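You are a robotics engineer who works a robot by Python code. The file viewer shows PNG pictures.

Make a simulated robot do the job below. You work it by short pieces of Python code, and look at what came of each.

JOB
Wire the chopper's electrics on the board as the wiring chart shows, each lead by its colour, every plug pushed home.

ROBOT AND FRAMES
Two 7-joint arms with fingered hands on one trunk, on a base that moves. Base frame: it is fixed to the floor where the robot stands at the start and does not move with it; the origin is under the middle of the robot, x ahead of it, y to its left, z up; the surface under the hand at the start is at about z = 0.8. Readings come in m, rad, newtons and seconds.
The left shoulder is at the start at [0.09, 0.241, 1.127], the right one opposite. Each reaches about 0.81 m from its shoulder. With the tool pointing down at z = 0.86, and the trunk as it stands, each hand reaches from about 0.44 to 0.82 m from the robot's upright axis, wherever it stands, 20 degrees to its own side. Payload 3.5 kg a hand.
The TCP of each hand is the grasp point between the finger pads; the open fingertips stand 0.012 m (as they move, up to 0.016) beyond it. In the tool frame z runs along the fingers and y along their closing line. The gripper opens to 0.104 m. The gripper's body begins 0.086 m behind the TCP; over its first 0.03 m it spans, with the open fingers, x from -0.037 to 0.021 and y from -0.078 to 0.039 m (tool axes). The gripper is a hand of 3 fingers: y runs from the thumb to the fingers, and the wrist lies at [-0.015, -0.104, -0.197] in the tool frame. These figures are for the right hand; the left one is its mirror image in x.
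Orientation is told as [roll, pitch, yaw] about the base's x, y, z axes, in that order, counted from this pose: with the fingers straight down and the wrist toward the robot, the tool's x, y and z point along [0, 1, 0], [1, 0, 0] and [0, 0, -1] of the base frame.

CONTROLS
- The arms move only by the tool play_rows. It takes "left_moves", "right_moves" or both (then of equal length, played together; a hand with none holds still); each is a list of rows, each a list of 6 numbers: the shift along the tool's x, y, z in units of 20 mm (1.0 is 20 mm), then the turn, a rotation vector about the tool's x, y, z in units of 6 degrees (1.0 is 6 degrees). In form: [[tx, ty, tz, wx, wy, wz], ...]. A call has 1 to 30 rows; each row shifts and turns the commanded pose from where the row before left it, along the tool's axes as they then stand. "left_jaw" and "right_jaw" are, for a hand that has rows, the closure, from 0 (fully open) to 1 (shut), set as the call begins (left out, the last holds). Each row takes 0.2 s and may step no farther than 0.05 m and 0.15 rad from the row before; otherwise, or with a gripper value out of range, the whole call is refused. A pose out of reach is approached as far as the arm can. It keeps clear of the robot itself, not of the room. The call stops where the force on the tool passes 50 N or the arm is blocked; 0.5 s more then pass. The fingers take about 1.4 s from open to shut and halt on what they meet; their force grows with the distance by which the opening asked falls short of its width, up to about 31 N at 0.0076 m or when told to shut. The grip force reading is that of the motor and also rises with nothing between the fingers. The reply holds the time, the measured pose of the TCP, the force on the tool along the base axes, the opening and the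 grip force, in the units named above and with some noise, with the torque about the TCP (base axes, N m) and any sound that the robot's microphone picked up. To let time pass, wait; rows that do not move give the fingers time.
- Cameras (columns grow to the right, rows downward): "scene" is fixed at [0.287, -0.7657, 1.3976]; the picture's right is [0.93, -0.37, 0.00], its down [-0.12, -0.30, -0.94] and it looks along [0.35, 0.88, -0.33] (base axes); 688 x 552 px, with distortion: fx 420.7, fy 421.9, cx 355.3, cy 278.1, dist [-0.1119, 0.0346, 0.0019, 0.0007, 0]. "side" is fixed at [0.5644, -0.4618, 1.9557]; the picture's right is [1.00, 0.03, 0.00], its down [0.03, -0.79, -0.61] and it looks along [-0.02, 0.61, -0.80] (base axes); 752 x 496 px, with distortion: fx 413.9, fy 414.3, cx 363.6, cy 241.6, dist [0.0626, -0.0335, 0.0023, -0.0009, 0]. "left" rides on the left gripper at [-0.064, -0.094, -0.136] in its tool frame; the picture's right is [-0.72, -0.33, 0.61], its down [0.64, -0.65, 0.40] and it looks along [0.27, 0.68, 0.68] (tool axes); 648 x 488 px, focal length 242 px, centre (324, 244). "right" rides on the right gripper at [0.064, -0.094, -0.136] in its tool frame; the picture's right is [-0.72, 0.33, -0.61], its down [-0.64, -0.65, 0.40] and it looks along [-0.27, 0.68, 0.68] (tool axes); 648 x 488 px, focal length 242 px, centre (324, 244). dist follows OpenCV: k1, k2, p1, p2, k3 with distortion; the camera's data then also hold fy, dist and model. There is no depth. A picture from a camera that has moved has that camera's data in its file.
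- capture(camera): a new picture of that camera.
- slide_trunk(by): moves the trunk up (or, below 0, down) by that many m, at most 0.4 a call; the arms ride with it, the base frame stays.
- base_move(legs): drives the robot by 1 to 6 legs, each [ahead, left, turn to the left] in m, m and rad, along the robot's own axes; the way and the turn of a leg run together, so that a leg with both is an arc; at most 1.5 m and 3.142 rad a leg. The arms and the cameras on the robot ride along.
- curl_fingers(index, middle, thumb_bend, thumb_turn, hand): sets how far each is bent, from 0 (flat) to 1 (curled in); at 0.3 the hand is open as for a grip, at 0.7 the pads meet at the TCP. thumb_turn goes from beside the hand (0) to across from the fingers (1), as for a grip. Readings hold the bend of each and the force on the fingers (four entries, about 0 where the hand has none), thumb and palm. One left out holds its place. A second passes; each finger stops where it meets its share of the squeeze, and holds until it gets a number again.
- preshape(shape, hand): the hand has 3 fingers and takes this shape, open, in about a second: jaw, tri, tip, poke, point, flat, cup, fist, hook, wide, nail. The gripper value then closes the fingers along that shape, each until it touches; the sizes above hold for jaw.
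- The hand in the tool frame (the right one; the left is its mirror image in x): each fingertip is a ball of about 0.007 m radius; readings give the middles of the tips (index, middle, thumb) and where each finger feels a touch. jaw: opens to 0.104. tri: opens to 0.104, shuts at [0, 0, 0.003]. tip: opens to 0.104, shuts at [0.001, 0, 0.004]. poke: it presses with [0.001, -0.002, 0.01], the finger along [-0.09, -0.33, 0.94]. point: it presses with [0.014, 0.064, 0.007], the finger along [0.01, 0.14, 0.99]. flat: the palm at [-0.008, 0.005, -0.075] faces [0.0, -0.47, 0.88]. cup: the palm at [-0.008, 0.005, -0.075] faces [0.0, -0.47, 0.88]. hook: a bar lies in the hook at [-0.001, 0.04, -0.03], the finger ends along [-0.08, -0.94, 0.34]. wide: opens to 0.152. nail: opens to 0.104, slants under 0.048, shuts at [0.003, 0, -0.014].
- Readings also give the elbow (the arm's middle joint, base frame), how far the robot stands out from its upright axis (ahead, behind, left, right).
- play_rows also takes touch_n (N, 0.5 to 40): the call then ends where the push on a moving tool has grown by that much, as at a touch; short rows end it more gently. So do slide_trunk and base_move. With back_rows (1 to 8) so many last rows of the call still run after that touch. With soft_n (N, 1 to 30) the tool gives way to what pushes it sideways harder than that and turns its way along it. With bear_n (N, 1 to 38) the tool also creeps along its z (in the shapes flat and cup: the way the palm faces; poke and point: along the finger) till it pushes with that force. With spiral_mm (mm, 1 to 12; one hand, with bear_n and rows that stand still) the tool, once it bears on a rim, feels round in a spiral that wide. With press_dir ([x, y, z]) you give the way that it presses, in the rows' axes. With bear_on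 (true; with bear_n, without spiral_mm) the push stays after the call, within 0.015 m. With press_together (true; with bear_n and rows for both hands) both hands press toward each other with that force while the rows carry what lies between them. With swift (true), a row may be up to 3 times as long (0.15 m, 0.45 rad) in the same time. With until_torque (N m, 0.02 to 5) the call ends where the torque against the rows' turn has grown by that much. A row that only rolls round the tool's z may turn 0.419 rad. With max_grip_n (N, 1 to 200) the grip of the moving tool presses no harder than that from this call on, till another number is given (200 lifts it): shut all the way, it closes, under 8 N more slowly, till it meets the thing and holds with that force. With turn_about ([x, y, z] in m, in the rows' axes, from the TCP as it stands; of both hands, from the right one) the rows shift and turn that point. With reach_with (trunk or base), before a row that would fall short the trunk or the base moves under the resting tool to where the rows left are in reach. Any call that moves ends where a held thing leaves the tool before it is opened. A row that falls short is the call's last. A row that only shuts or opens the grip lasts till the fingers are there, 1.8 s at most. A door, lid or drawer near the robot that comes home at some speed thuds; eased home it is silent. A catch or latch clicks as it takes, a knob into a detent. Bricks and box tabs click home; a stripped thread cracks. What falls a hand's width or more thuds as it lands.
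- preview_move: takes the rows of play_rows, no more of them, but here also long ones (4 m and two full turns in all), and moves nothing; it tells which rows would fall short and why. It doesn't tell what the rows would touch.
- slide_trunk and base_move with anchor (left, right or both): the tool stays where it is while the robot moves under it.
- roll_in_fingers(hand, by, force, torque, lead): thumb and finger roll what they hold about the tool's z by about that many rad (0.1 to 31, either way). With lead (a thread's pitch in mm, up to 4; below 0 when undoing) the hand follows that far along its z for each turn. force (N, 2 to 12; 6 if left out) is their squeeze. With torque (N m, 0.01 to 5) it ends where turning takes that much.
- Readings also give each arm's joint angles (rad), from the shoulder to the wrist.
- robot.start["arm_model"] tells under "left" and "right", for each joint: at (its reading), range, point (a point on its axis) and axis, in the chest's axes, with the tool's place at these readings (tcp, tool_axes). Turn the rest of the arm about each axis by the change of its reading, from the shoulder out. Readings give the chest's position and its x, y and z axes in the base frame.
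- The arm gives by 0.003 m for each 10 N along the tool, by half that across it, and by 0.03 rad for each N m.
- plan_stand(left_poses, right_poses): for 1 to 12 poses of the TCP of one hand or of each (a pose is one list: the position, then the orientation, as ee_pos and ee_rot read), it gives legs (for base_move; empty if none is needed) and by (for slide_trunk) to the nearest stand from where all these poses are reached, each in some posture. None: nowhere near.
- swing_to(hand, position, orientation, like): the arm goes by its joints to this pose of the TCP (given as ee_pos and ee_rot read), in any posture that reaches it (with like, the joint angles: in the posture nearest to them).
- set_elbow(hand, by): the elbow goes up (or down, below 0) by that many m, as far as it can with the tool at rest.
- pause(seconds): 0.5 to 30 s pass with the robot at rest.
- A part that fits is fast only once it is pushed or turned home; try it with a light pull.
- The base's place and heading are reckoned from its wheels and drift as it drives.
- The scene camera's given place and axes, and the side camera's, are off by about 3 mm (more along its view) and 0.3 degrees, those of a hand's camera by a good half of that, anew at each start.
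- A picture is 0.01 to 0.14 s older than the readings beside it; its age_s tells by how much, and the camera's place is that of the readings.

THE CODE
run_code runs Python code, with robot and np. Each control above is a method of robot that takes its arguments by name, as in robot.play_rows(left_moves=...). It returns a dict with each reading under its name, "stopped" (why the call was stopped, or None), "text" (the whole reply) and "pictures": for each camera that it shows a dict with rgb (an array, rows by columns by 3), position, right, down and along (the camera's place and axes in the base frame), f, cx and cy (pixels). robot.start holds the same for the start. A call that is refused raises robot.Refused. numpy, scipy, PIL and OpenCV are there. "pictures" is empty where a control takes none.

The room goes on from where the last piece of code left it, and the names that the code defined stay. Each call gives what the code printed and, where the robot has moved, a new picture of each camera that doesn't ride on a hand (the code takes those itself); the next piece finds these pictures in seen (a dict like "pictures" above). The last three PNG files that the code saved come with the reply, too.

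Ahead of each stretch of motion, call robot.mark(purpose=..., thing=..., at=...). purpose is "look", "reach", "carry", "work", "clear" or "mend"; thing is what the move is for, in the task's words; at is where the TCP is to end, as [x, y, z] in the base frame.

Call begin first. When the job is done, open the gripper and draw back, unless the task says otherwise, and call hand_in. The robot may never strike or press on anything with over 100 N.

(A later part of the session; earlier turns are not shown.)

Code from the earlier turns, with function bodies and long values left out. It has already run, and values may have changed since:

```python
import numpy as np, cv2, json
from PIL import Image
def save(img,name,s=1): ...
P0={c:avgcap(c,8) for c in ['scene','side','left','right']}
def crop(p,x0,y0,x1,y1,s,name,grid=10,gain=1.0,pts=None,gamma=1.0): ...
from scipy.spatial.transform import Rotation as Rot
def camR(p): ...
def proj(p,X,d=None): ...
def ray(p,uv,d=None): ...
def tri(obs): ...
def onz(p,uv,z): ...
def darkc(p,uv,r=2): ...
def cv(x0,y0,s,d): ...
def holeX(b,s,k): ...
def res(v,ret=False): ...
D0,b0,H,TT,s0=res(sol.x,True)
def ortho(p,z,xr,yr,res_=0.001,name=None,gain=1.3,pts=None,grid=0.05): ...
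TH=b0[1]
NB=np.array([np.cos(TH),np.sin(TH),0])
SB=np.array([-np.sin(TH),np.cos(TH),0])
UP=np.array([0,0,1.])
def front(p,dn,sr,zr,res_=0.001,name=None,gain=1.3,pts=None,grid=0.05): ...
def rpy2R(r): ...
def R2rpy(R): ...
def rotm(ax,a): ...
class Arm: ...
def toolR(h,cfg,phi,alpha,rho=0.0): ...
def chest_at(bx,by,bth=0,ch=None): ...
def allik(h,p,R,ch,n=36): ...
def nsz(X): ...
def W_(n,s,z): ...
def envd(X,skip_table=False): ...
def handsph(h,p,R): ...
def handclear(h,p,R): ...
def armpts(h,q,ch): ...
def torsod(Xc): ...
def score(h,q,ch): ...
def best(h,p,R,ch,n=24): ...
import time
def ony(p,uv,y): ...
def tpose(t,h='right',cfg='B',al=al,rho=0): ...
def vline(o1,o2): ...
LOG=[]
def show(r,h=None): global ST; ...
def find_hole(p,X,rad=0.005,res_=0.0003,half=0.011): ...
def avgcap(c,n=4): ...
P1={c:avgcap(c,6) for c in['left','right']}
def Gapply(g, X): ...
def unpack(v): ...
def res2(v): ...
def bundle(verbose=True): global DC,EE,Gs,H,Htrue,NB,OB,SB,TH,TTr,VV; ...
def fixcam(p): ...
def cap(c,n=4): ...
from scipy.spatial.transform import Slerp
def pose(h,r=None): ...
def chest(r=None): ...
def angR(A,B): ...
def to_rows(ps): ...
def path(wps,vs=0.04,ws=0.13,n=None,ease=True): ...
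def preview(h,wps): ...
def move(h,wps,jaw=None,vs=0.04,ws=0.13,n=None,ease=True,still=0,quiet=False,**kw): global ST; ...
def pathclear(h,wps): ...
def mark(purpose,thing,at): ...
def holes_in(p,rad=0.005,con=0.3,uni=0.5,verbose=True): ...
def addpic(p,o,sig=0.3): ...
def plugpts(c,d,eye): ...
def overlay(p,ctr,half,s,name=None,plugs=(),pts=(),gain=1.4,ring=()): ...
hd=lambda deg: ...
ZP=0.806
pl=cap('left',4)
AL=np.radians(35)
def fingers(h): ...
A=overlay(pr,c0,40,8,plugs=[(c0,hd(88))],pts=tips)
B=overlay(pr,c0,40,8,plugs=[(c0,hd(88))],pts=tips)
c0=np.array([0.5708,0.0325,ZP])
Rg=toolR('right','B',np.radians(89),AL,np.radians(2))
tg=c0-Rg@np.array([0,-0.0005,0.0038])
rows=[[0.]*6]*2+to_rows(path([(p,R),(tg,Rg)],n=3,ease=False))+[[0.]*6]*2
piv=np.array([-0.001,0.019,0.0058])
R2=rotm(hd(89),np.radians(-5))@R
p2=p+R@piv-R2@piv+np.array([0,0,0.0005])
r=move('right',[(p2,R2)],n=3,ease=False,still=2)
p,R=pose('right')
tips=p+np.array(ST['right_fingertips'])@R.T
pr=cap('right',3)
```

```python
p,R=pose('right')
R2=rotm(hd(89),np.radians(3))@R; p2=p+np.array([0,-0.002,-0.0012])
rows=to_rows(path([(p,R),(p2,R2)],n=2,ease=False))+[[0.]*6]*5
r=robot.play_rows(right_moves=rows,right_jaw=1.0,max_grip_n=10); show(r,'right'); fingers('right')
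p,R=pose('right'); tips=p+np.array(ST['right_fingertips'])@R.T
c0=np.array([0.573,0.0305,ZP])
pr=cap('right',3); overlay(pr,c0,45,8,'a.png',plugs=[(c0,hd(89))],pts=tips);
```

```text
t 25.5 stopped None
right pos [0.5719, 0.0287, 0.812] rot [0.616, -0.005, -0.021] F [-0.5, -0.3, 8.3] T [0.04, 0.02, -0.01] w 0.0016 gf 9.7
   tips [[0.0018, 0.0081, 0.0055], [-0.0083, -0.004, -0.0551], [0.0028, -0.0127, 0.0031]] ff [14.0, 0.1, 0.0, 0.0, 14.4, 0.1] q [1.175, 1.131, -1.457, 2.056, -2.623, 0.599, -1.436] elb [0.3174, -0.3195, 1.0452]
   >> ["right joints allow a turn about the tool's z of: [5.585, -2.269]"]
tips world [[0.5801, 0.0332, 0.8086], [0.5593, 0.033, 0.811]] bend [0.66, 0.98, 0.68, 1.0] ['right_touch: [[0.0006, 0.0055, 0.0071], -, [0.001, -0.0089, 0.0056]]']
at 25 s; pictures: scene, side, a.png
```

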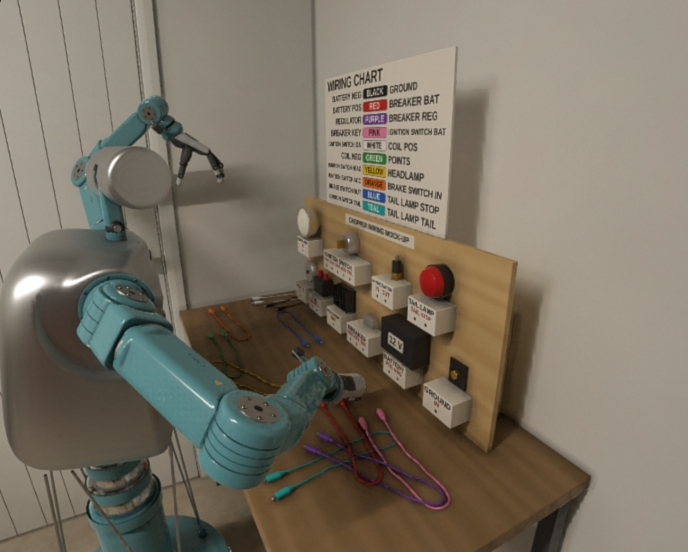

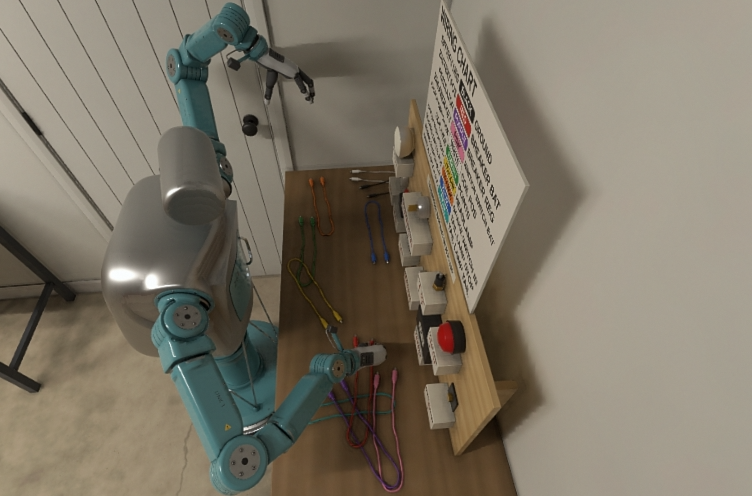

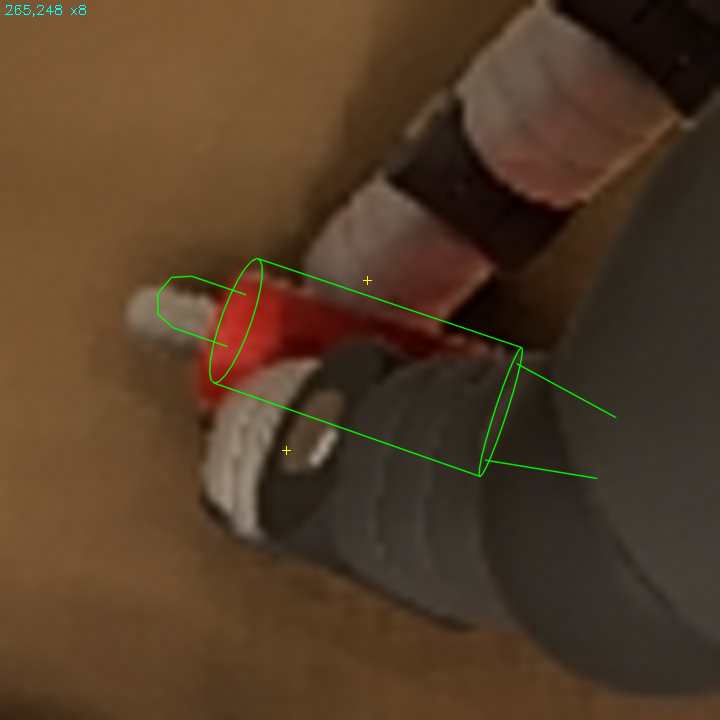

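```python
p,R=pose('right')
mark('carry','red lead plug',H['bat_pos']-0.016*NB)
r=move('right',[(p+[0,0,0.03],R)],vs=0.008); fingers('right')
p2,R=pose('right'); tips=p2+np.array(ST['right_fingertips'])@R.T
c1=c0+[-0.003,0.001,p2[2]-p[2]]
pr=cap('right',3); overlay(pr,c1,45,8,'a.png',plugs=[(c1,hd(89))],pts=tips);
```

```text
t 27.2 stopped None
right pos [0.5716, 0.0267, 0.8365] rot [0.61, -0.003, -0.021] F [-0.1, 0.0, -0.7] T [0.0, 0.01, -0.02] w 0.0026 gf 3.9
   tips [[0.0009, 0.0086, 0.0053], [-0.0079, -0.003, -0.0574], [0.0009, -0.0131, 0.0035]] ff [5.6, 0.1, 0.0, 0.0, 5.9, 0.0] q [1.232, 1.159, -1.447, 2.107, -2.536, 0.648, -1.478] elb [0.3132, -0.319, 1.0578]
   >> ["right joints allow a turn about the tool's z of: [5.411, -2.269]"]
   rows 6 err mm [-0.3 -2.  -5.5] deg 0.36
tips world [[0.5803, 0.0303, 0.8327], [0.5586, 0.0297, 0.8341]] bend [0.66, 1.0, 0.67, 1.0] ['right_touch: [[0.0002, 0.0039, 0.0056], -, [-0.0004, -0.008, 0.0045]]']
at 27 s; pictures: scene, side, a.png
```

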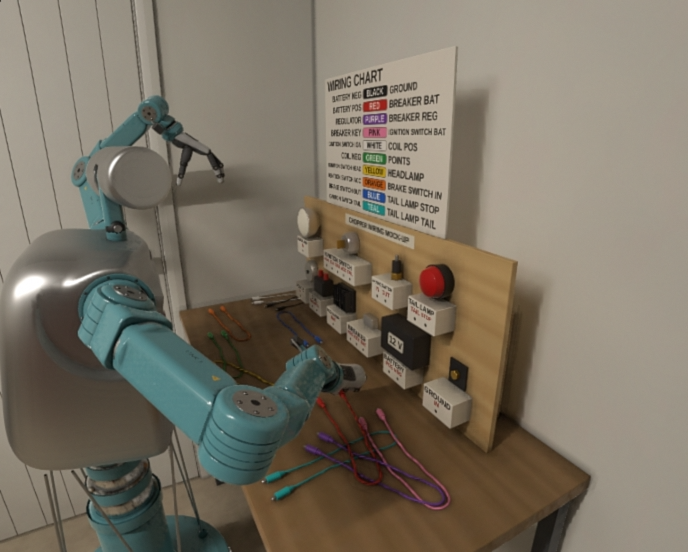

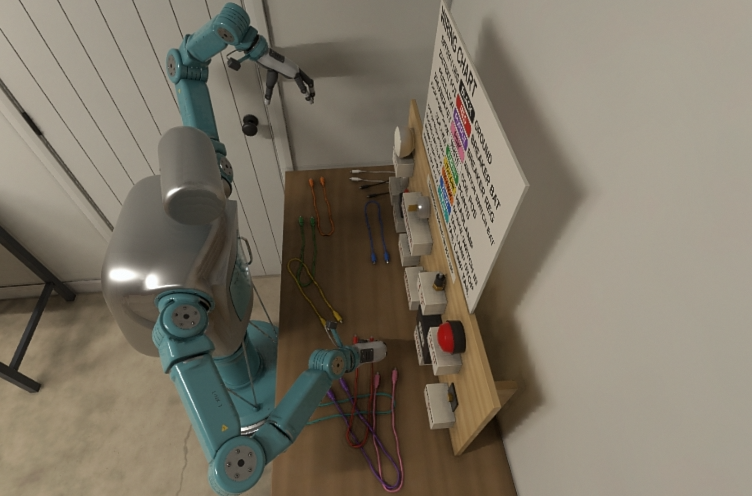

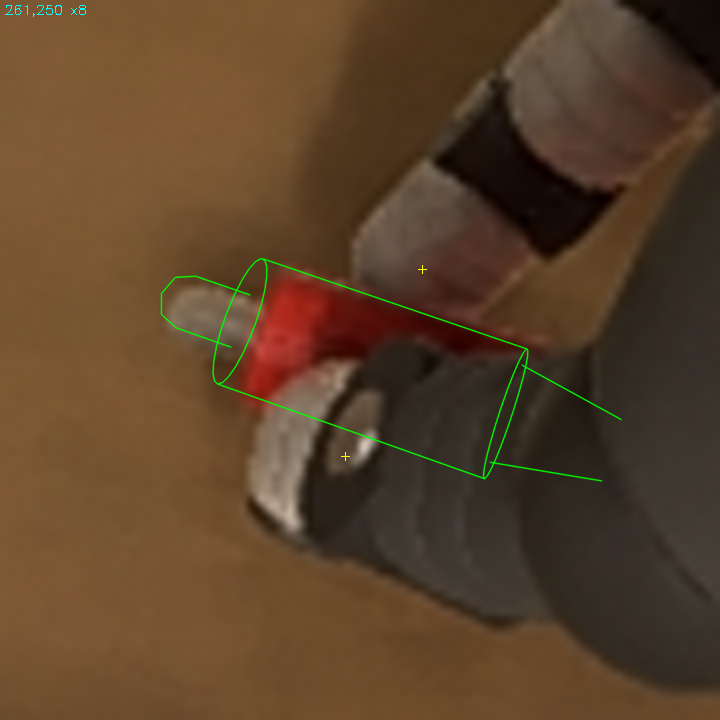

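```python
def touches(h,r=None):
    r=r or ST; l=[l for l in r['text'].split('\n') if l.startswith(h+'_touch')]
    if not l: return None
    v=json.loads(l[0].split(':',1)[1].replace('-,','null,').replace('-]','null]')); return [None if x is None else np.array(x) for x in v]
def px(x0,y0,s,X,Y): return np.array([x0+X/s-.5,y0+Y/s-.5])
def sgn(h,cfg='B'): return (1 if cfg=='B' else -1)*(1 if h=='right' else -1)
def inhand(h,pic,uv,al,mid=None,sy=0.0006,sz=0.0012,cfg='B',verbose=True):
    """pin's ball centre (tool frame) from its pixel, the pinch's middle and the lean at the grip"""
    p,R=pose(h); t,v=ray(pic,uv); t=R.T@(t-p); v=R.T@v; s=sgn(h,cfg)
    d=np.array([s*np.cos(al),0,np.sin(al)]); u=np.array([s*np.sin(al),0,-np.cos(al)]); y=np.array([0,1.,0])
    if mid is None: tc=touches(h); mid=(tc[0]+tc[2])/2
    ly=((mid-t)@y)/(v@y); lu=((mid-t)@u)/(v@u); wy=(v@y/sy)**2; wu=(v@u/sz)**2
    l=(ly*wy+lu*wu)/(wy+wu); X=t+l*v; dd=(X-mid); L=np.linalg.norm(dd); dd/=L
    if verbose: print('mid',mid.round(4),'ball',X.round(4),'lever %.1f'%(L*1e3),'depth gap %.1f'%((ly-lu)*1e3),'pitch %.1f yaw %.1f'%(np.degrees(np.arcsin(dd@u)),np.degrees(np.arcsin(dd@y))))
    return X,dd
ball,dd=inhand('right',pr,px(261,250,8,197,316),AL)
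p,R=pose('right')
overlay(pr,c1,30,14,'a.png',plugs=[(p+R@(ball-0.0185*dd),R@dd)],pts=[p+R@t for t in touches('right') if t is not None]);
def insert_pose(h,k,ball,dd,rho,gap,al=None,cfg='B'):
    al=AL if al is None else al
    R=toolR(h,cfg,TH,al,np.radians(rho)*(1 if h=='right' else -1)); a=R@dd; ax=np.cross(a,NB); 
    R=Rot.from_rotvec(ax/max(np.linalg.norm(ax),1e-9)*np.arcsin(np.linalg.norm(ax))).as_matrix()@R
    return H[k]-(gap+0.0025)*NB-R@ball,R
pi_,Ri=insert_pose('right','bat_pos',ball,dd,35,0.012)
via=(np.array([0.61,0.04,0.875]),Slerp([0,1],Rot.from_matrix([R,Ri]))(0.6).as_matrix())
print(pathclear('right',[via,(pi_,Ri),(pi_+0.02*NB,Ri)])); print(preview('right',[via,(pi_,Ri),(pi_+0.02*NB,Ri)]))
print('full',handclear('right',pi_+0.02*NB,Ri))
```

```text
mid [-0.0001 -0.002   0.005 ] ball [ 0.0143 -0.0028  0.0173] lever 19.0 depth gap 3.6 pitch -5.4 yaw -2.2
[53 56 62 67 72 74 72 70 68 66 65 63 59 52 40 24]
every row is in reach
right fingertips at the last pose, as now bent (base frame): [[0.682, 0.014, 0.852], [0.637, -0.004, 0.894], [0.68, 0.031, 0.866]]
full 0.02420692068883809
at 27 s; pictures: scene, side, a.png
```

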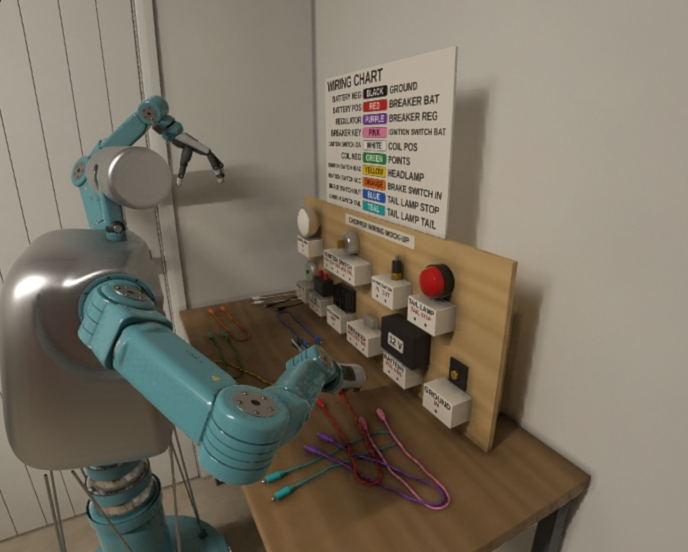

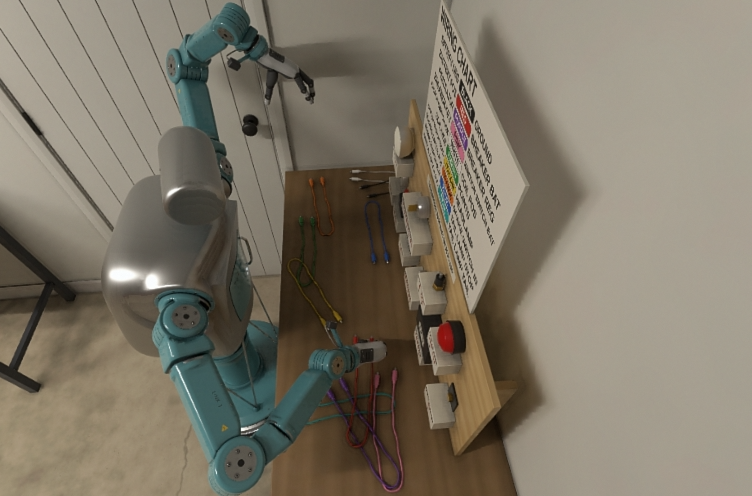

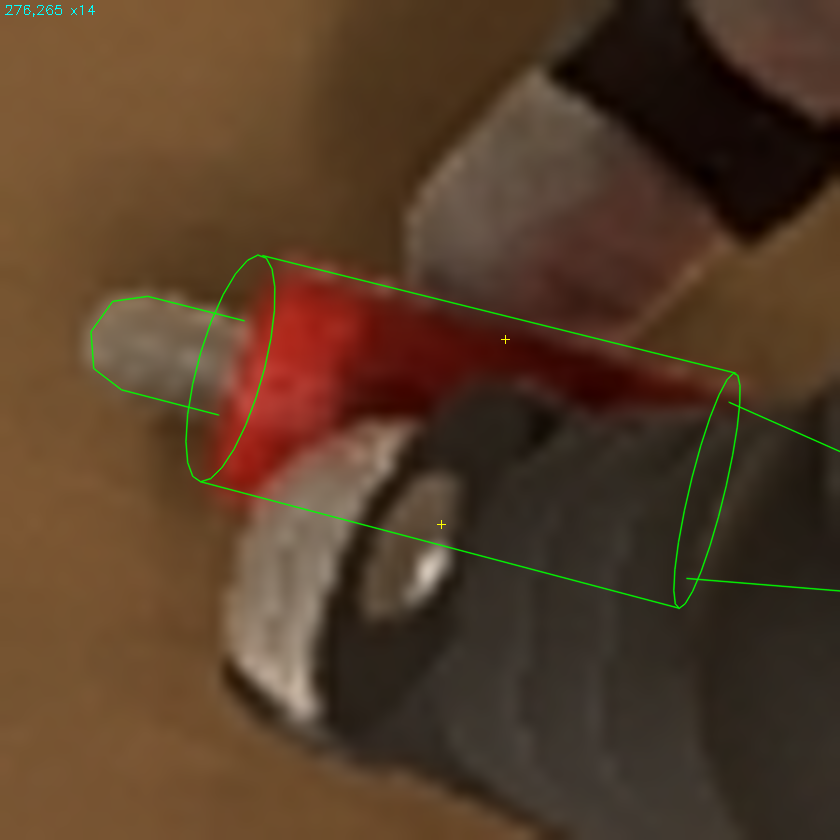

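```python
ball,dd=inhand('right',pr,px(261,250,8,197,316),AL,sy=0.0012,sz=0.001)
pi_,Ri=insert_pose('right','bat_pos',ball,dd,35,0.012)
p,R=pose('right')
via=(np.array([0.615,0.035,0.872]),Slerp([0,1],Rot.from_matrix([R,Ri]))(0.6).as_matrix())
r=move('right',[via,(pi_,Ri)],jaw=1.0,max_grip_n=18,vs=0.025,ws=0.12); fingers('right')
pr=cap('right',3); p,R=pose('right'); save(pr['rgb'],'a.png',1.5)
o=holes_in(pr)
overlay(pr,p+R@ball,40,10,'b.png',plugs=[(p+R@(ball-0.0185*dd),R@dd)],pts=[p+R@t for t in touches('right') if t is not None],ring=[H['bat_pos'],H['bat_neg']]);
```

```text
mid [-0.0001 -0.002   0.005 ] ball [ 0.0147 -0.0035  0.0162] lever 18.6 depth gap 3.6 pitch -1.8 yaw -4.5
t 30.7 stopped None
right pos [0.6572, 0.0168, 0.8595] rot [0.585, 0.612, -1.552] F [0.2, 0.7, -0.1] T [0.0, -0.02, -0.03] w 0.004 gf 8.2
   tips [[0.0009, 0.0086, 0.0053], [-0.008, -0.002, -0.0579], [0.0019, -0.013, 0.0027]] ff [8.1, 0.1, 0.1, 0.0, 7.9, 0.0] q [1.211, 0.71, -1.112, 1.843, -2.414, 1.623, -0.175] elb [0.3915, -0.2256, 1.0099]
   >> ["right joints allow a turn about the tool's z of: [4.363, -0.698]"]
   rows 16 err mm [-1.4  1.2 -1.6] deg 0.23
tips world [[0.661, 0.0121, 0.8513], [0.6601, 0.0282, 0.866]] bend [0.67, 1.0, 0.67, 1.0] ['right_touch: [[0.0005, 0.0038, 0.0047], -, [0.0014, -0.0083, 0.0048]]']
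at 31 s; pictures: scene, side, a.png, b.png
```

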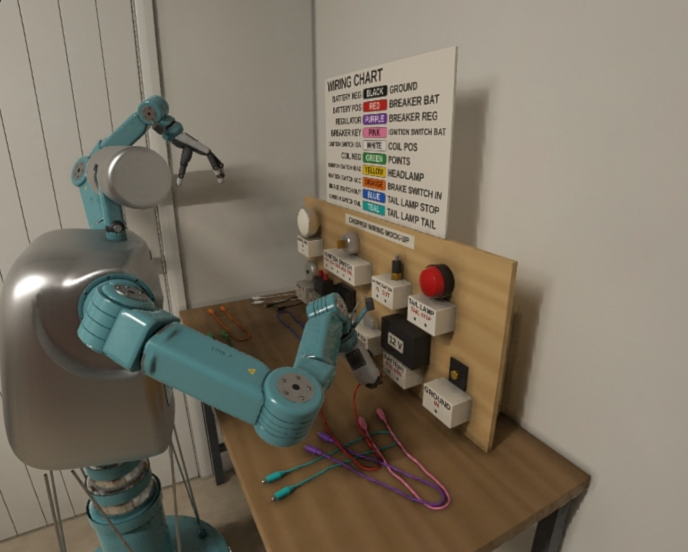

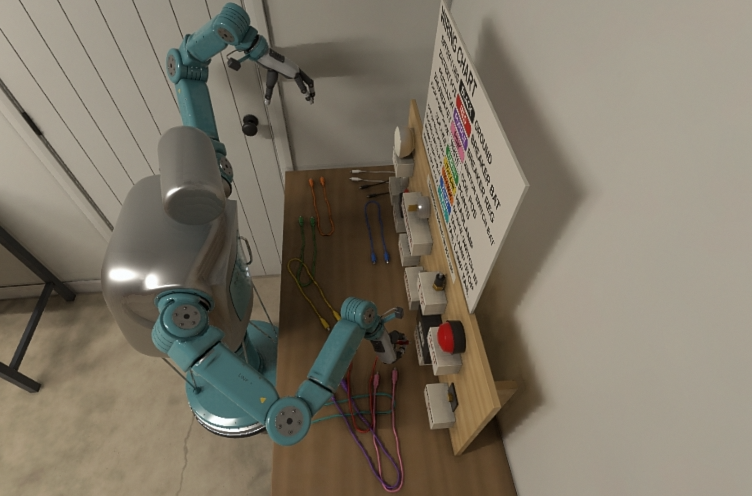

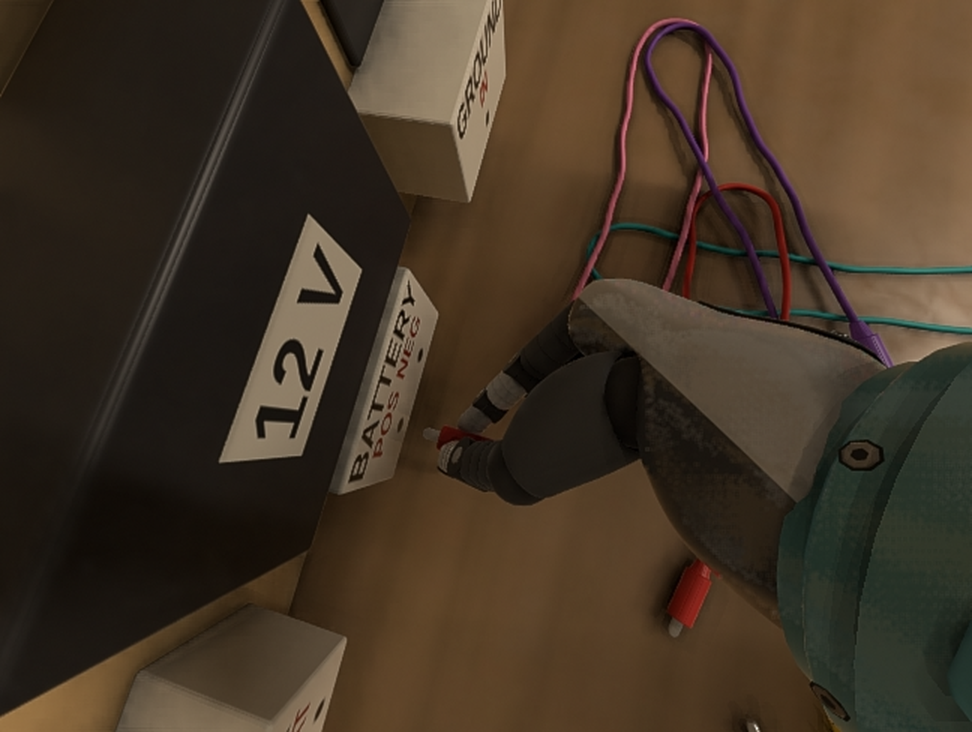

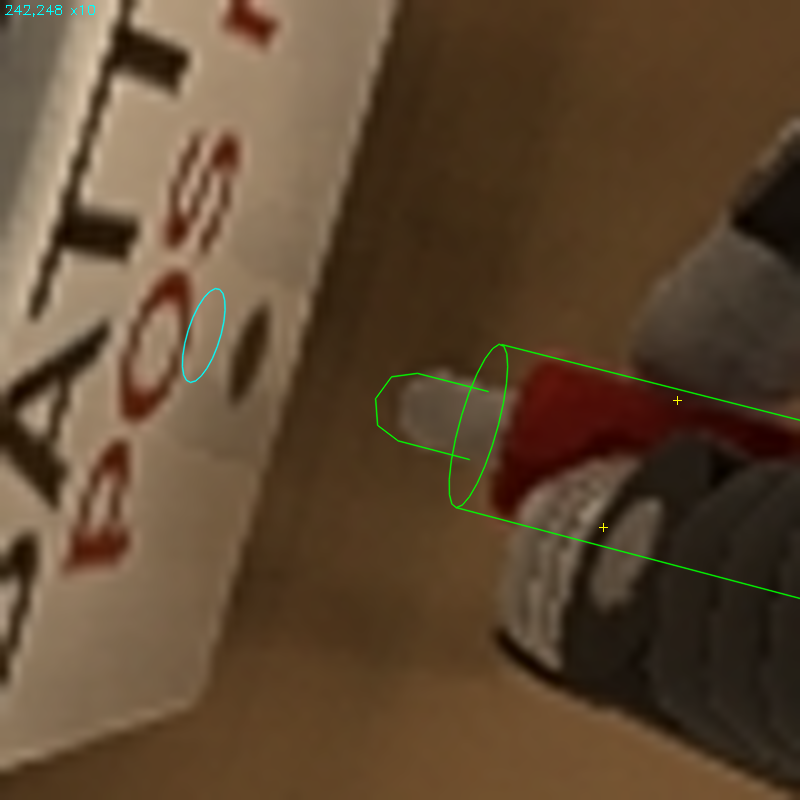

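```python
def camintool(p,r,h):
    pp,R=pose(h,r); return R.T@(np.array(p['position'])-pp), R.T@camR(p).T
for h in('right','left'):
    t,Rc=camintool(P0[h],robot.start,h); print(h,t.round(4),Rc.T.round(4).tolist())
t,Rc=camintool(pr,ST,'right'); print('now',t.round(4),Rc.T.round(4).tolist(),pr['age_s'])
t,Rc=camintool(cap('left',1),ST,'left'); print('left now',t.round(4),Rc.T.round(4).tolist())
r=robot.capture(camera='right'); print(r['text'],r['taken'])
```

```text
right [ 0.0621 -0.0945 -0.1343] [[-0.7194, 0.3269, -0.6129], [-0.6406, -0.6532, 0.4036], [-0.2684, 0.683, 0.6793]]
left [-0.0643 -0.0943 -0.1369] [[-0.7195, -0.3244, 0.6141], [0.6398, -0.6536, 0.4043], [0.2702, 0.6838, 0.6778]]
now [ 0.0618 -0.0943 -0.1356] [[-0.72, 0.3279, -0.6117], [-0.6405, -0.6533, 0.4037], [-0.2673, 0.6824, 0.6803]] 0.111
left now [-0.0636 -0.094  -0.1341] [[-0.7208, -0.3262, 0.6116], [0.6399, -0.6524, 0.4062], [0.2665, 0.6841, 0.6789]]
taken
at 32 s; pictures: none, as the robot has not moved
```

```python
print(np.array([l['left_ee_pos']+l['left_ee_rot'] for l in LOG]))
print(ST['left_ee_pos'],ST['left_ee_rot'])
for q in [P1['left'],pl,cap('left',1)]: print(q['position'].round(4),q['along'].round(4))
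for i in range(4):
    q=cap('right',1); print(q['position'].round(4),q['along'].round(4),q['age_s']); time.sleep(0.2)
print(pr['position'].round(4),pr['along'].round(4),pr['spread'])
p,R=pose('right'); print(p+R@[0.064,-0.094,-0.136])
pr2=cap('right',3); p,R=pose('right')
overlay(pr2,p+R@ball,40,10,'b.png',plugs=[(p+R@(ball-0.0185*dd),R@dd)],ring=[H['bat_pos'],H['bat_neg']]);
```

```text
[[3.2710e-01 5.2950e-01 1.2816e+00 2.0000e-03 1.0000e-03 1.1600e-01]
 [3.2720e-01 5.2960e-01 1.2813e+00 2.0000e-03 1.0000e-03 1.1600e-01]
 [3.2730e-01 5.2960e-01 1.2813e+00 2.0000e-03 1.0000e-03 1.1600e-01]
 [3.2730e-01 5.2960e-01 1.2813e+00 2.0000e-03 1.0000e-03 1.1600e-01]
 [3.2700e-01 5.2970e-01 1.2813e+00 2.0000e-03 1.0000e-03 1.1600e-01]
 [3.2630e-01 5.3190e-01 1.2800e+00 2.0000e-03 1.0000e-03 1.1600e-01]
 [3.2730e-01 5.3080e-01 1.2805e+00 2.0000e-03 1.0000e-03 1.1600e-01]
 [3.2750e-01 5.3090e-01 1.2804e+00 2.0000e-03 1.0000e-03 1.1600e-01]]
[0.3275, 0.5309, 1.2804] [0.002, 0.001, 0.116]
[0.2416 0.4566 1.4145] [ 0.6478  0.3452 -0.6792]
[0.2417 0.4566 1.4145] [ 0.6478  0.3453 -0.6791]
[0.2417 0.4566 1.4145] [ 0.6479  0.3452 -0.6791]
[0.6338 0.009  1.0341] [ 0.1562 -0.1458 -0.9769] 0.116
[0.6338 0.009  1.0341] [ 0.1562 -0.1458 -0.9769] 0.116
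[0.6338 0.009  1.0341] [ 0.1562 -0.1458 -0.9769] 0.116
[0.6338 0.009  1.0341] [ 0.1562 -0.1458 -0.9769] 0.116
[0.634  0.009  1.0342] [ 0.1556 -0.145  -0.9771] (np.float64(9.428090415819597e-05), np.float64(0.00037416573867739993))
[0.63562214 0.00788823 1.03523553]
at 32 s; pictures: b.png
```

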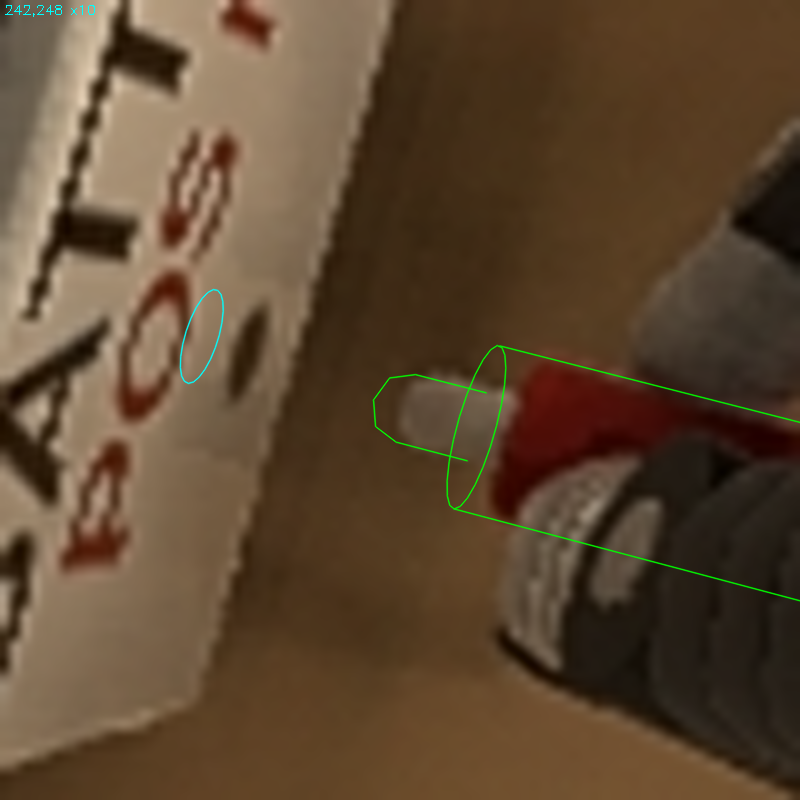

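```python
_A=np.array([[-0.7199,0.3262,-0.6125],[-0.6402,-0.6531,0.4044],[-0.2681,0.6833,0.6791]]); U,_,V=np.linalg.svd(_A); _A=U@V
MNT={'right':(np.array([0.064,-0.094,-0.136]),_A)}
_B=_A*np.array([-1,1,1]); _B[0]*=-1; MNT['left']=(np.array([-0.064,-0.094,-0.136]),_B); print(_B.round(3))
def campose(pic):
    t,A=MNT[pic['cam']]; R=camR(pic).T@A; return np.array(pic['position'])-R@t,R
def pose(h,r=None):
    if r is not None: return np.array(r[h+'_ee_pos'],float),rpy2R(r[h+'_ee_rot'])
    q=dict(robot.capture(camera=h)['pictures'][h]); q['cam']=h; return campose(q)
def cap(c,n=3):
    # let the picture come to rest before averaging
    if c in('left','right'):
        last=None
        for i in range(8):
            q=robot.capture(camera=c)['pictures'][c]; v=np.r_[q['position'],0.2*q['along']]
            if last is not None and np.abs(v-last).max()<6e-5: break
            last=v
    return fixcam(avgcap(c,n))
pr=cap('right',3)
print(pose('right')[0].round(4),pose('right',ST)[0])
o={}
for k in['bat_pos','bat_neg','ground','k_bat']:
    for dn in(-0.0035,):
        f=find_hole(pr,H[k]+dn*NB,rad=0.006)
        if f: print(k,{a:np.round(b,4) for a,b in f.items()},proj(pr,H[k])[0].round(1)); o[k]=f['uv']
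crop(pr,180,40,360,488,3,'a.png',grid=20,pts=list(o.values()),gain=1.5)
```

```text
[[-0.72  -0.326  0.613]
 [ 0.64  -0.653  0.404]
 [ 0.268  0.683  0.679]]
[0.6557 0.018  0.8584] [0.6572 0.0168 0.8595]
bat_pos {'uv': array([266.2044, 283.052 ]), 'X': array([0.6906, 0.0237, 0.8583]), 'con': np.float32(0.6438), 'uni': np.float32(0.4234), 'ds': np.float64(0.0005), 'dz': np.float64(-0.0005), 'bg': np.float32(93.8116)} [261.7 281.1]
bat_neg {'uv': array([279.607 , 236.4625]), 'X': array([ 0.6946, -0.012 ,  0.8581]), 'con': np.float32(0.8577), 'uni': np.float32(0.1357), 'ds': np.float64(0.0007), 'dz': np.float64(-0.0007), 'bg': np.float32(116.6654)} [275.2 234.4]
ground {'uv': array([324.5472,  78.7786]), 'X': array([ 0.7106, -0.1517,  0.8585]), 'con': np.float32(0.7161), 'uni': np.float32(0.146), 'ds': np.float64(0.0023), 'dz': np.float64(-0.0003), 'bg': np.float32(162.6144)} [321.2  75.7]
at 32 s; pictures: a.png
```

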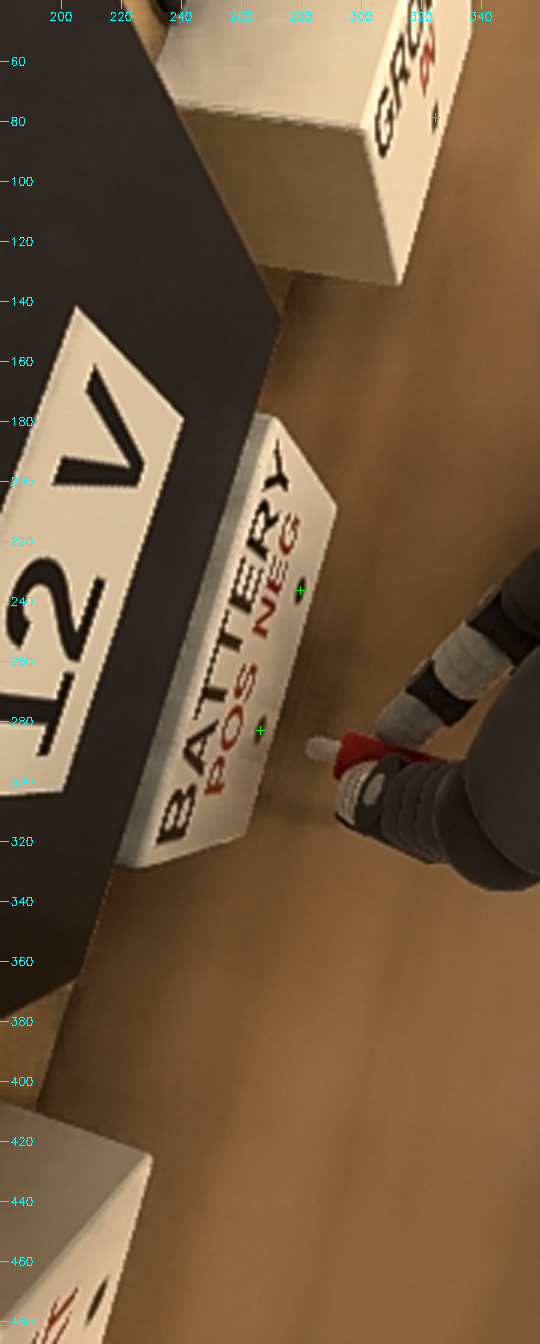

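```python
o['k_bat']=darkc(pr,px(180,40,3,97,1301),3); print(o['k_bat'],px(180,40,3,97,1301)); o['k_bat']=px(180,40,3,97,1301)
addpic(pr,o,0.3); bundle(); pr['d']=DC['right']
for k in o: print(k,H[k].round(4),(proj(pr,H[k])[0]-o[k]).round(2))
def inhand(h,pic,uv,al,mid=None,sy=0.001,sz=0.001,cfg='B',verbose=True):
    p,R=campose(pic); t,v=ray(pic,uv); t=R.T@(t-p); v=R.T@v; s=sgn(h,cfg)
    u=np.array([s*np.sin(al),0,-np.cos(al)]); y=np.array([0,1.,0])
    if mid is None: tc=touches(h); mid=(tc[0]+tc[2])/2
    ly=((mid-t)@y)/(v@y); lu=((mid-t)@u)/(v@u); wy=(v@y/sy)**2; wu=(v@u/sz)**2
    l=(ly*wy+lu*wu)/(wy+wu); X=t+l*v; dd=(X-mid); L=np.linalg.norm(dd); dd/=L
    if verbose: print('mid',mid.round(4),'ball',X.round(4),'lever %.1f'%(L*1e3),'depth gap %.1f'%((ly-lu)*1e3),'pitch %.1f yaw %.1f'%(np.degrees(np.arcsin(dd@u)),np.degrees(np.arcsin(dd@y))))
    return X,dd
mid=np.array([0.0004,-0.0021,0.0049])
ball,dd=inhand('right',pr,px(242,248,10,433,410),AL,mid)
p,R=campose(pr); print('ball-hole (n,s,z) mm',((nsz(p+R@ball)-nsz(H['bat_pos']))*1e3).round(1),'axis',(np.array([NB,SB,UP])@R@dd).round(3))
overlay(pr,p+R@ball,30,14,'a.png',plugs=[(p+R@(ball-0.0195*dd),R@dd)],pts=[p+R@t for t in touches('right') if t is not None],ring=[H['bat_pos'],H['bat_neg']]);
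```

```text
[211.89243493 472.9619314 ] [211.83333333 473.16666667]
rms 0.47 board [0.6965 0.1177 1.0336 0.859 ] zt 0.8063 G [array([-0.0006, -0.0016, -0.0032])]
  scene [-1.5 -1.7  7.1] [0.21 0.12 0.09]
  side [-0.1  0.3  0.8] [ 0.01 -0.   -0.  ]
  left [ 0.2  2.5 -1.4] [-0.06  0.1  -0.26]
  right [-0.3  0.2  0.2] [-0.02  0.04  0.02]
  pic left [-0.4  0.1 -0.4] [ 0.03 -0.02 -0.03]
  pic right [-0.1  0.2  0.2] [-0.07 -0.03  0.01]
  pic right [0.  0.2 0.4] [-0.04  0.   -0.01]
  pic right [-0.1 -0.2 -0.3] [ 0.04 -0.01  0.02]
bat_pos [0.6921 0.0247 0.859 ] [-0.36 -0.39]
bat_neg [ 0.6962 -0.0111  0.859 ] [-0.42 -0.41]
ground [ 0.7124 -0.1522  0.859 ] [-0.09 -0.83]
k_bat [0.6777 0.1498 0.859 ] [-0.49 -0.19]
mid [ 0.0004 -0.0021  0.0049] ball [ 0.0159 -0.0031  0.0165] lever 19.4 depth gap 2.7 pitch -1.8 yaw -3.0
ball-hole (n,s,z) mm [[-14.2   0.8  -2.9]] axis [ 1.    -0.019 -0.015]
at 32 s; pictures: a.png
```

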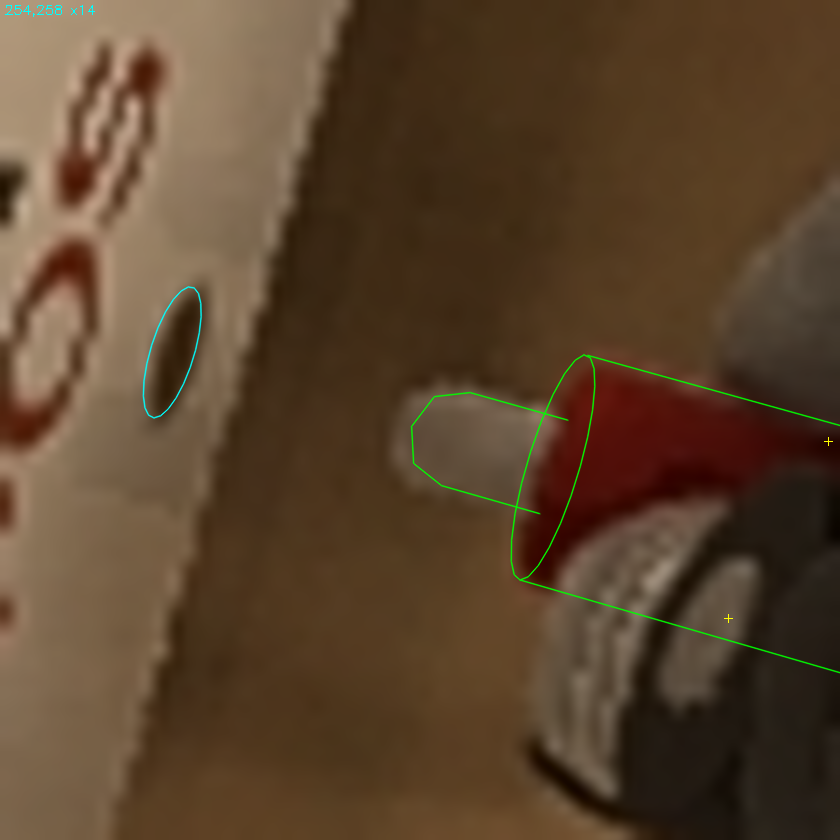

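```python
def rel(h,k,ball,pic=None):
    p,R=pose(h) if pic is None else campose(pic); return (nsz(p+R@ball)-nsz(H[k]))[0]
def F(h): f=np.array(ST[h+'_ft_force']); return np.array([f@NB,f@SB,f[2]]).round(1)
p,R=pose('right'); e=rel('right','bat_pos',ball)
corr=-(e[1]-0.0003)*SB-e[2]*UP
mark('work','red lead plug into BATTERY POS',p+corr+(0.0065-e[0])*NB)
r=move('right',[(p+corr+(-0.007-e[0])*NB,R),(p+corr+(0.0075-e[0])*NB,R)],vs=0.003,touch_n=3,ease=False); fingers('right')
pr=cap('right',3); p,R=campose(pr); print('rel',(rel('right','bat_pos',ball,pr)*1e3).round(1),'F',F('right'))
overlay(pr,p+R@ball,30,14,'a.png',plugs=[(p+R@(ball-0.0195*dd),R@dd)],ring=[H['bat_pos'],H['bat_neg']]);
```

```text
t 33.6 stopped stopped in row 7 (right hand): the force on the tool changed by as much as was asked; the commanded pose now lies on the row's line, as far along as the tool got
right pos [0.6714, 0.0175, 0.863] rot [0.588, 0.611, -1.547] F [-0.8, 0.1, 0.6] T [0.02, 0.01, 0.02] w 0.004 gf 11.6
   tips [[0.0011, 0.0084, 0.004], [-0.008, -0.002, -0.0579], [0.0019, -0.013, 0.0027]] ff [11.6, 0.0, 0.0, 0.0, 11.8, 0.1] q [1.234, 0.686, -1.11, 1.782, -2.407, 1.609, -0.209] elb [0.3957, -0.2161, 1.0123]
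   >> ["right joints allow a turn about the tool's z of: [4.363, -0.698]", "stopped in row 7 (right hand): the force on the tool changed by as much as was asked; the commanded pose now lies on the row's line, as far along as the tool got"]
   rows 8 err mm [-6.6 -2.2  0.3] deg 0.16
tips world [[0.6739, 0.0125, 0.8546], [0.6735, 0.0291, 0.8681]] bend [0.68, 1.0, 0.67, 1.0] ['right_touch: [[-0.0002, 0.0043, 0.0046], -, [0.0011, -0.0078, 0.0056]]']
rel [ 0.7 -1.2  0.3] F [-0.8  0.2  0.6]
at 34 s; pictures: scene, side, a.png
```

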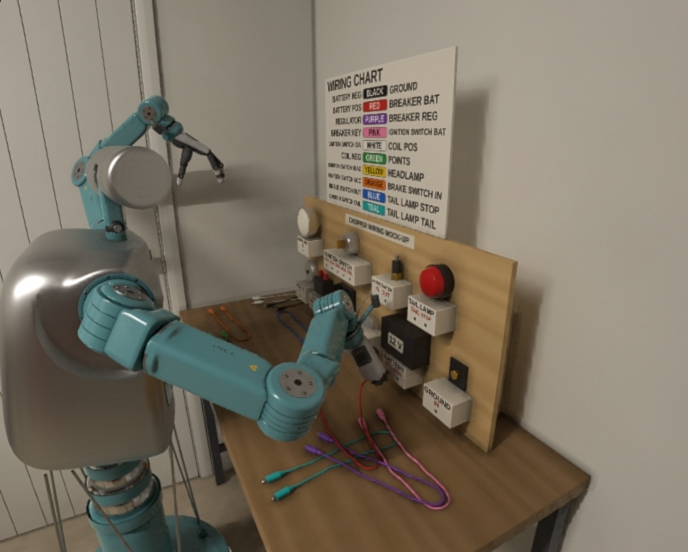

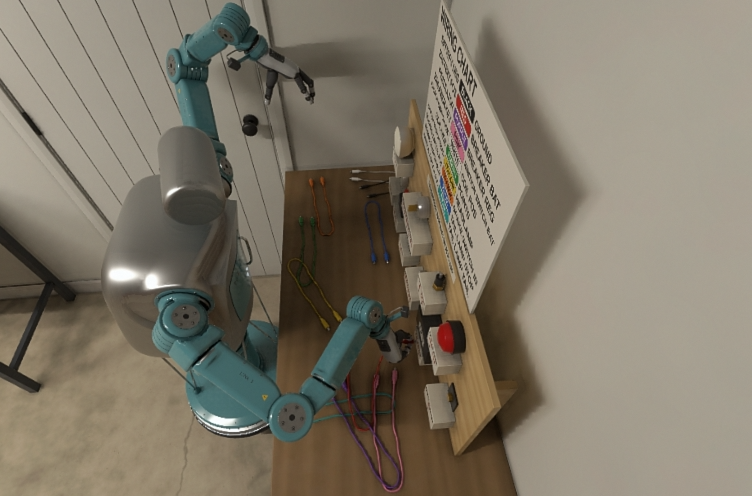

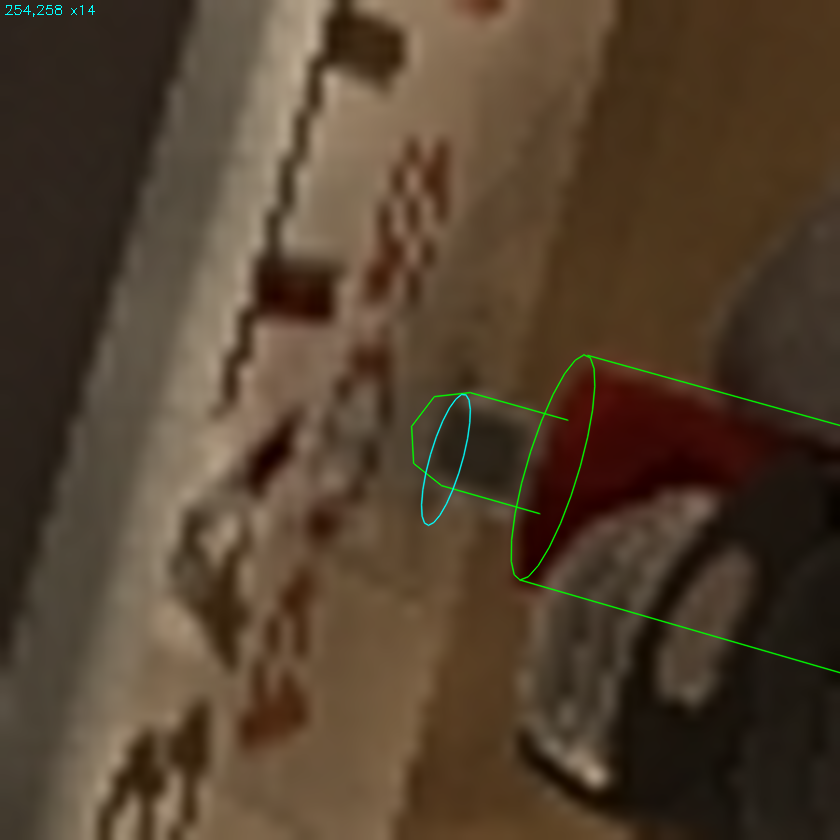

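```python
p,R=pose('right')
r=move('right',[(p+0.010*NB+0.0005*SB,R)],vs=0.002,touch_n=12,ease=False); fingers('right')
pr=cap('right',3); p,R=campose(pr); print('rel',(rel('right','bat_pos',ball,pr)*1e3).round(1),'F',F('right'))
overlay(pr,p+R@ball,30,14,'a.png',plugs=[(p+R@(ball-0.0195*dd),R@dd)],ring=[H['bat_pos'],H['bat_neg']],gain=2);
```

```text
t 35.5 stopped stopped in row 6 (right hand): the force on the tool changed by as much as was asked; the commanded pose now lies on the row's line, as far along as the tool got
right pos [0.6748, 0.0177, 0.8631] rot [0.58, 0.608, -1.553] F [-5.5, -2.9, 3.4] T [0.03, -0.01, 0.0] w 0.0032 gf 18.0
   tips [[0.0011, 0.0084, 0.004], [-0.0081, -0.0012, -0.0584], [-0.0009, -0.0114, 0.0028]] ff [17.6, 0.1, 0.0, 0.0, 17.8, 0.0] q [1.243, 0.677, -1.11, 1.758, -2.402, 1.607, -0.223] elb [0.401, -0.2174, 1.014]
   >> ["right joints allow a turn about the tool's z of: [4.538, -0.698]", "stopped in row 6 (right hand): the force on the tool changed by as much as was asked; the commanded pose now lies on the row's line, as far along as the tool got"]
   rows 6 err mm [-6.3 -3.   1.8] deg 0.42
tips world [[0.6775, 0.0111, 0.8564], [0.6749, 0.0274, 0.8676]] bend [0.68, 1.0, 0.67, 1.0] ['right_touch: [[-0.0004, 0.0041, 0.0045], -, [0.0001, -0.0067, 0.0049]]']
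rel [ 4.1 -2.9  2. ] F [-5.8 -2.3  3.4]
at 35 s; pictures: scene, side, a.png
```

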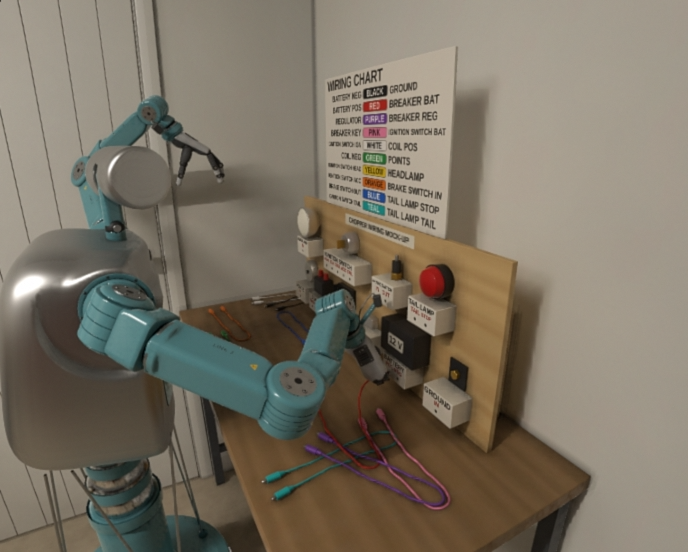

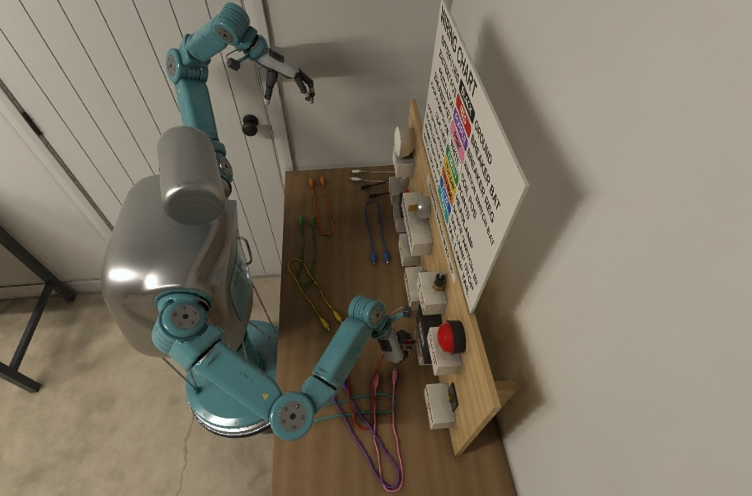

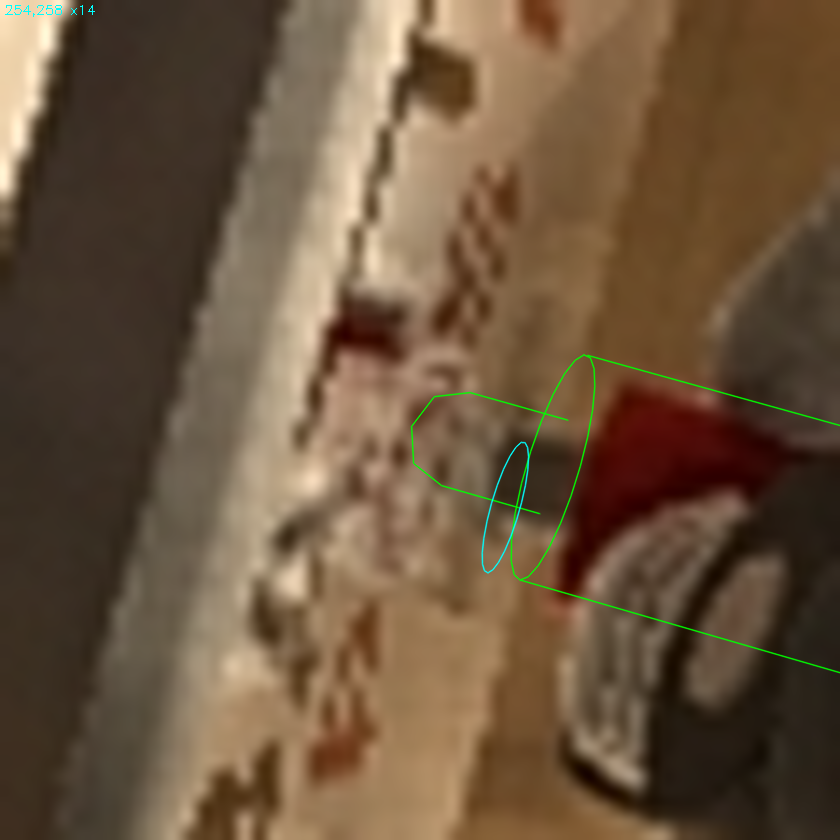

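```python
pr=cap('right',3); p,R=campose(pr); print('rel',(rel('right','bat_pos',ball,pr)*1e3).round(1))
for k in['bat_neg','ground','k_bat']:
    f=find_hole(pr,H[k],rad=0.008)
    if f: print(k,(f['uv']-proj(pr,H[k])[0]).round(2),f['con'],f['uni'])
A=overlay(pr,H['bat_pos']-0.012*SB,45,10,ring=[H['bat_neg']],gain=2); Image.fromarray(A).save('a.png')
sd=cap('side',6); sc=cap('scene',6)
B=overlay(sd,H['bat_pos']-0.02*NB,18,20,ring=[H['bat_pos']],gain=1.8); C=overlay(sc,H['bat_pos']-0.02*NB,18,20,ring=[H['bat_pos']],gain=1.8)
Image.fromarray(np.hstack([B,C])).save('b.png')
```

```text
rel [ 4.1 -2.9  2. ]
bat_neg [ 0.37 -2.7 ] 0.6473095 0.2459965
ground [-0.   -2.47] 0.5362109 0.19832872
at 35 s; pictures: a.png, b.png
```

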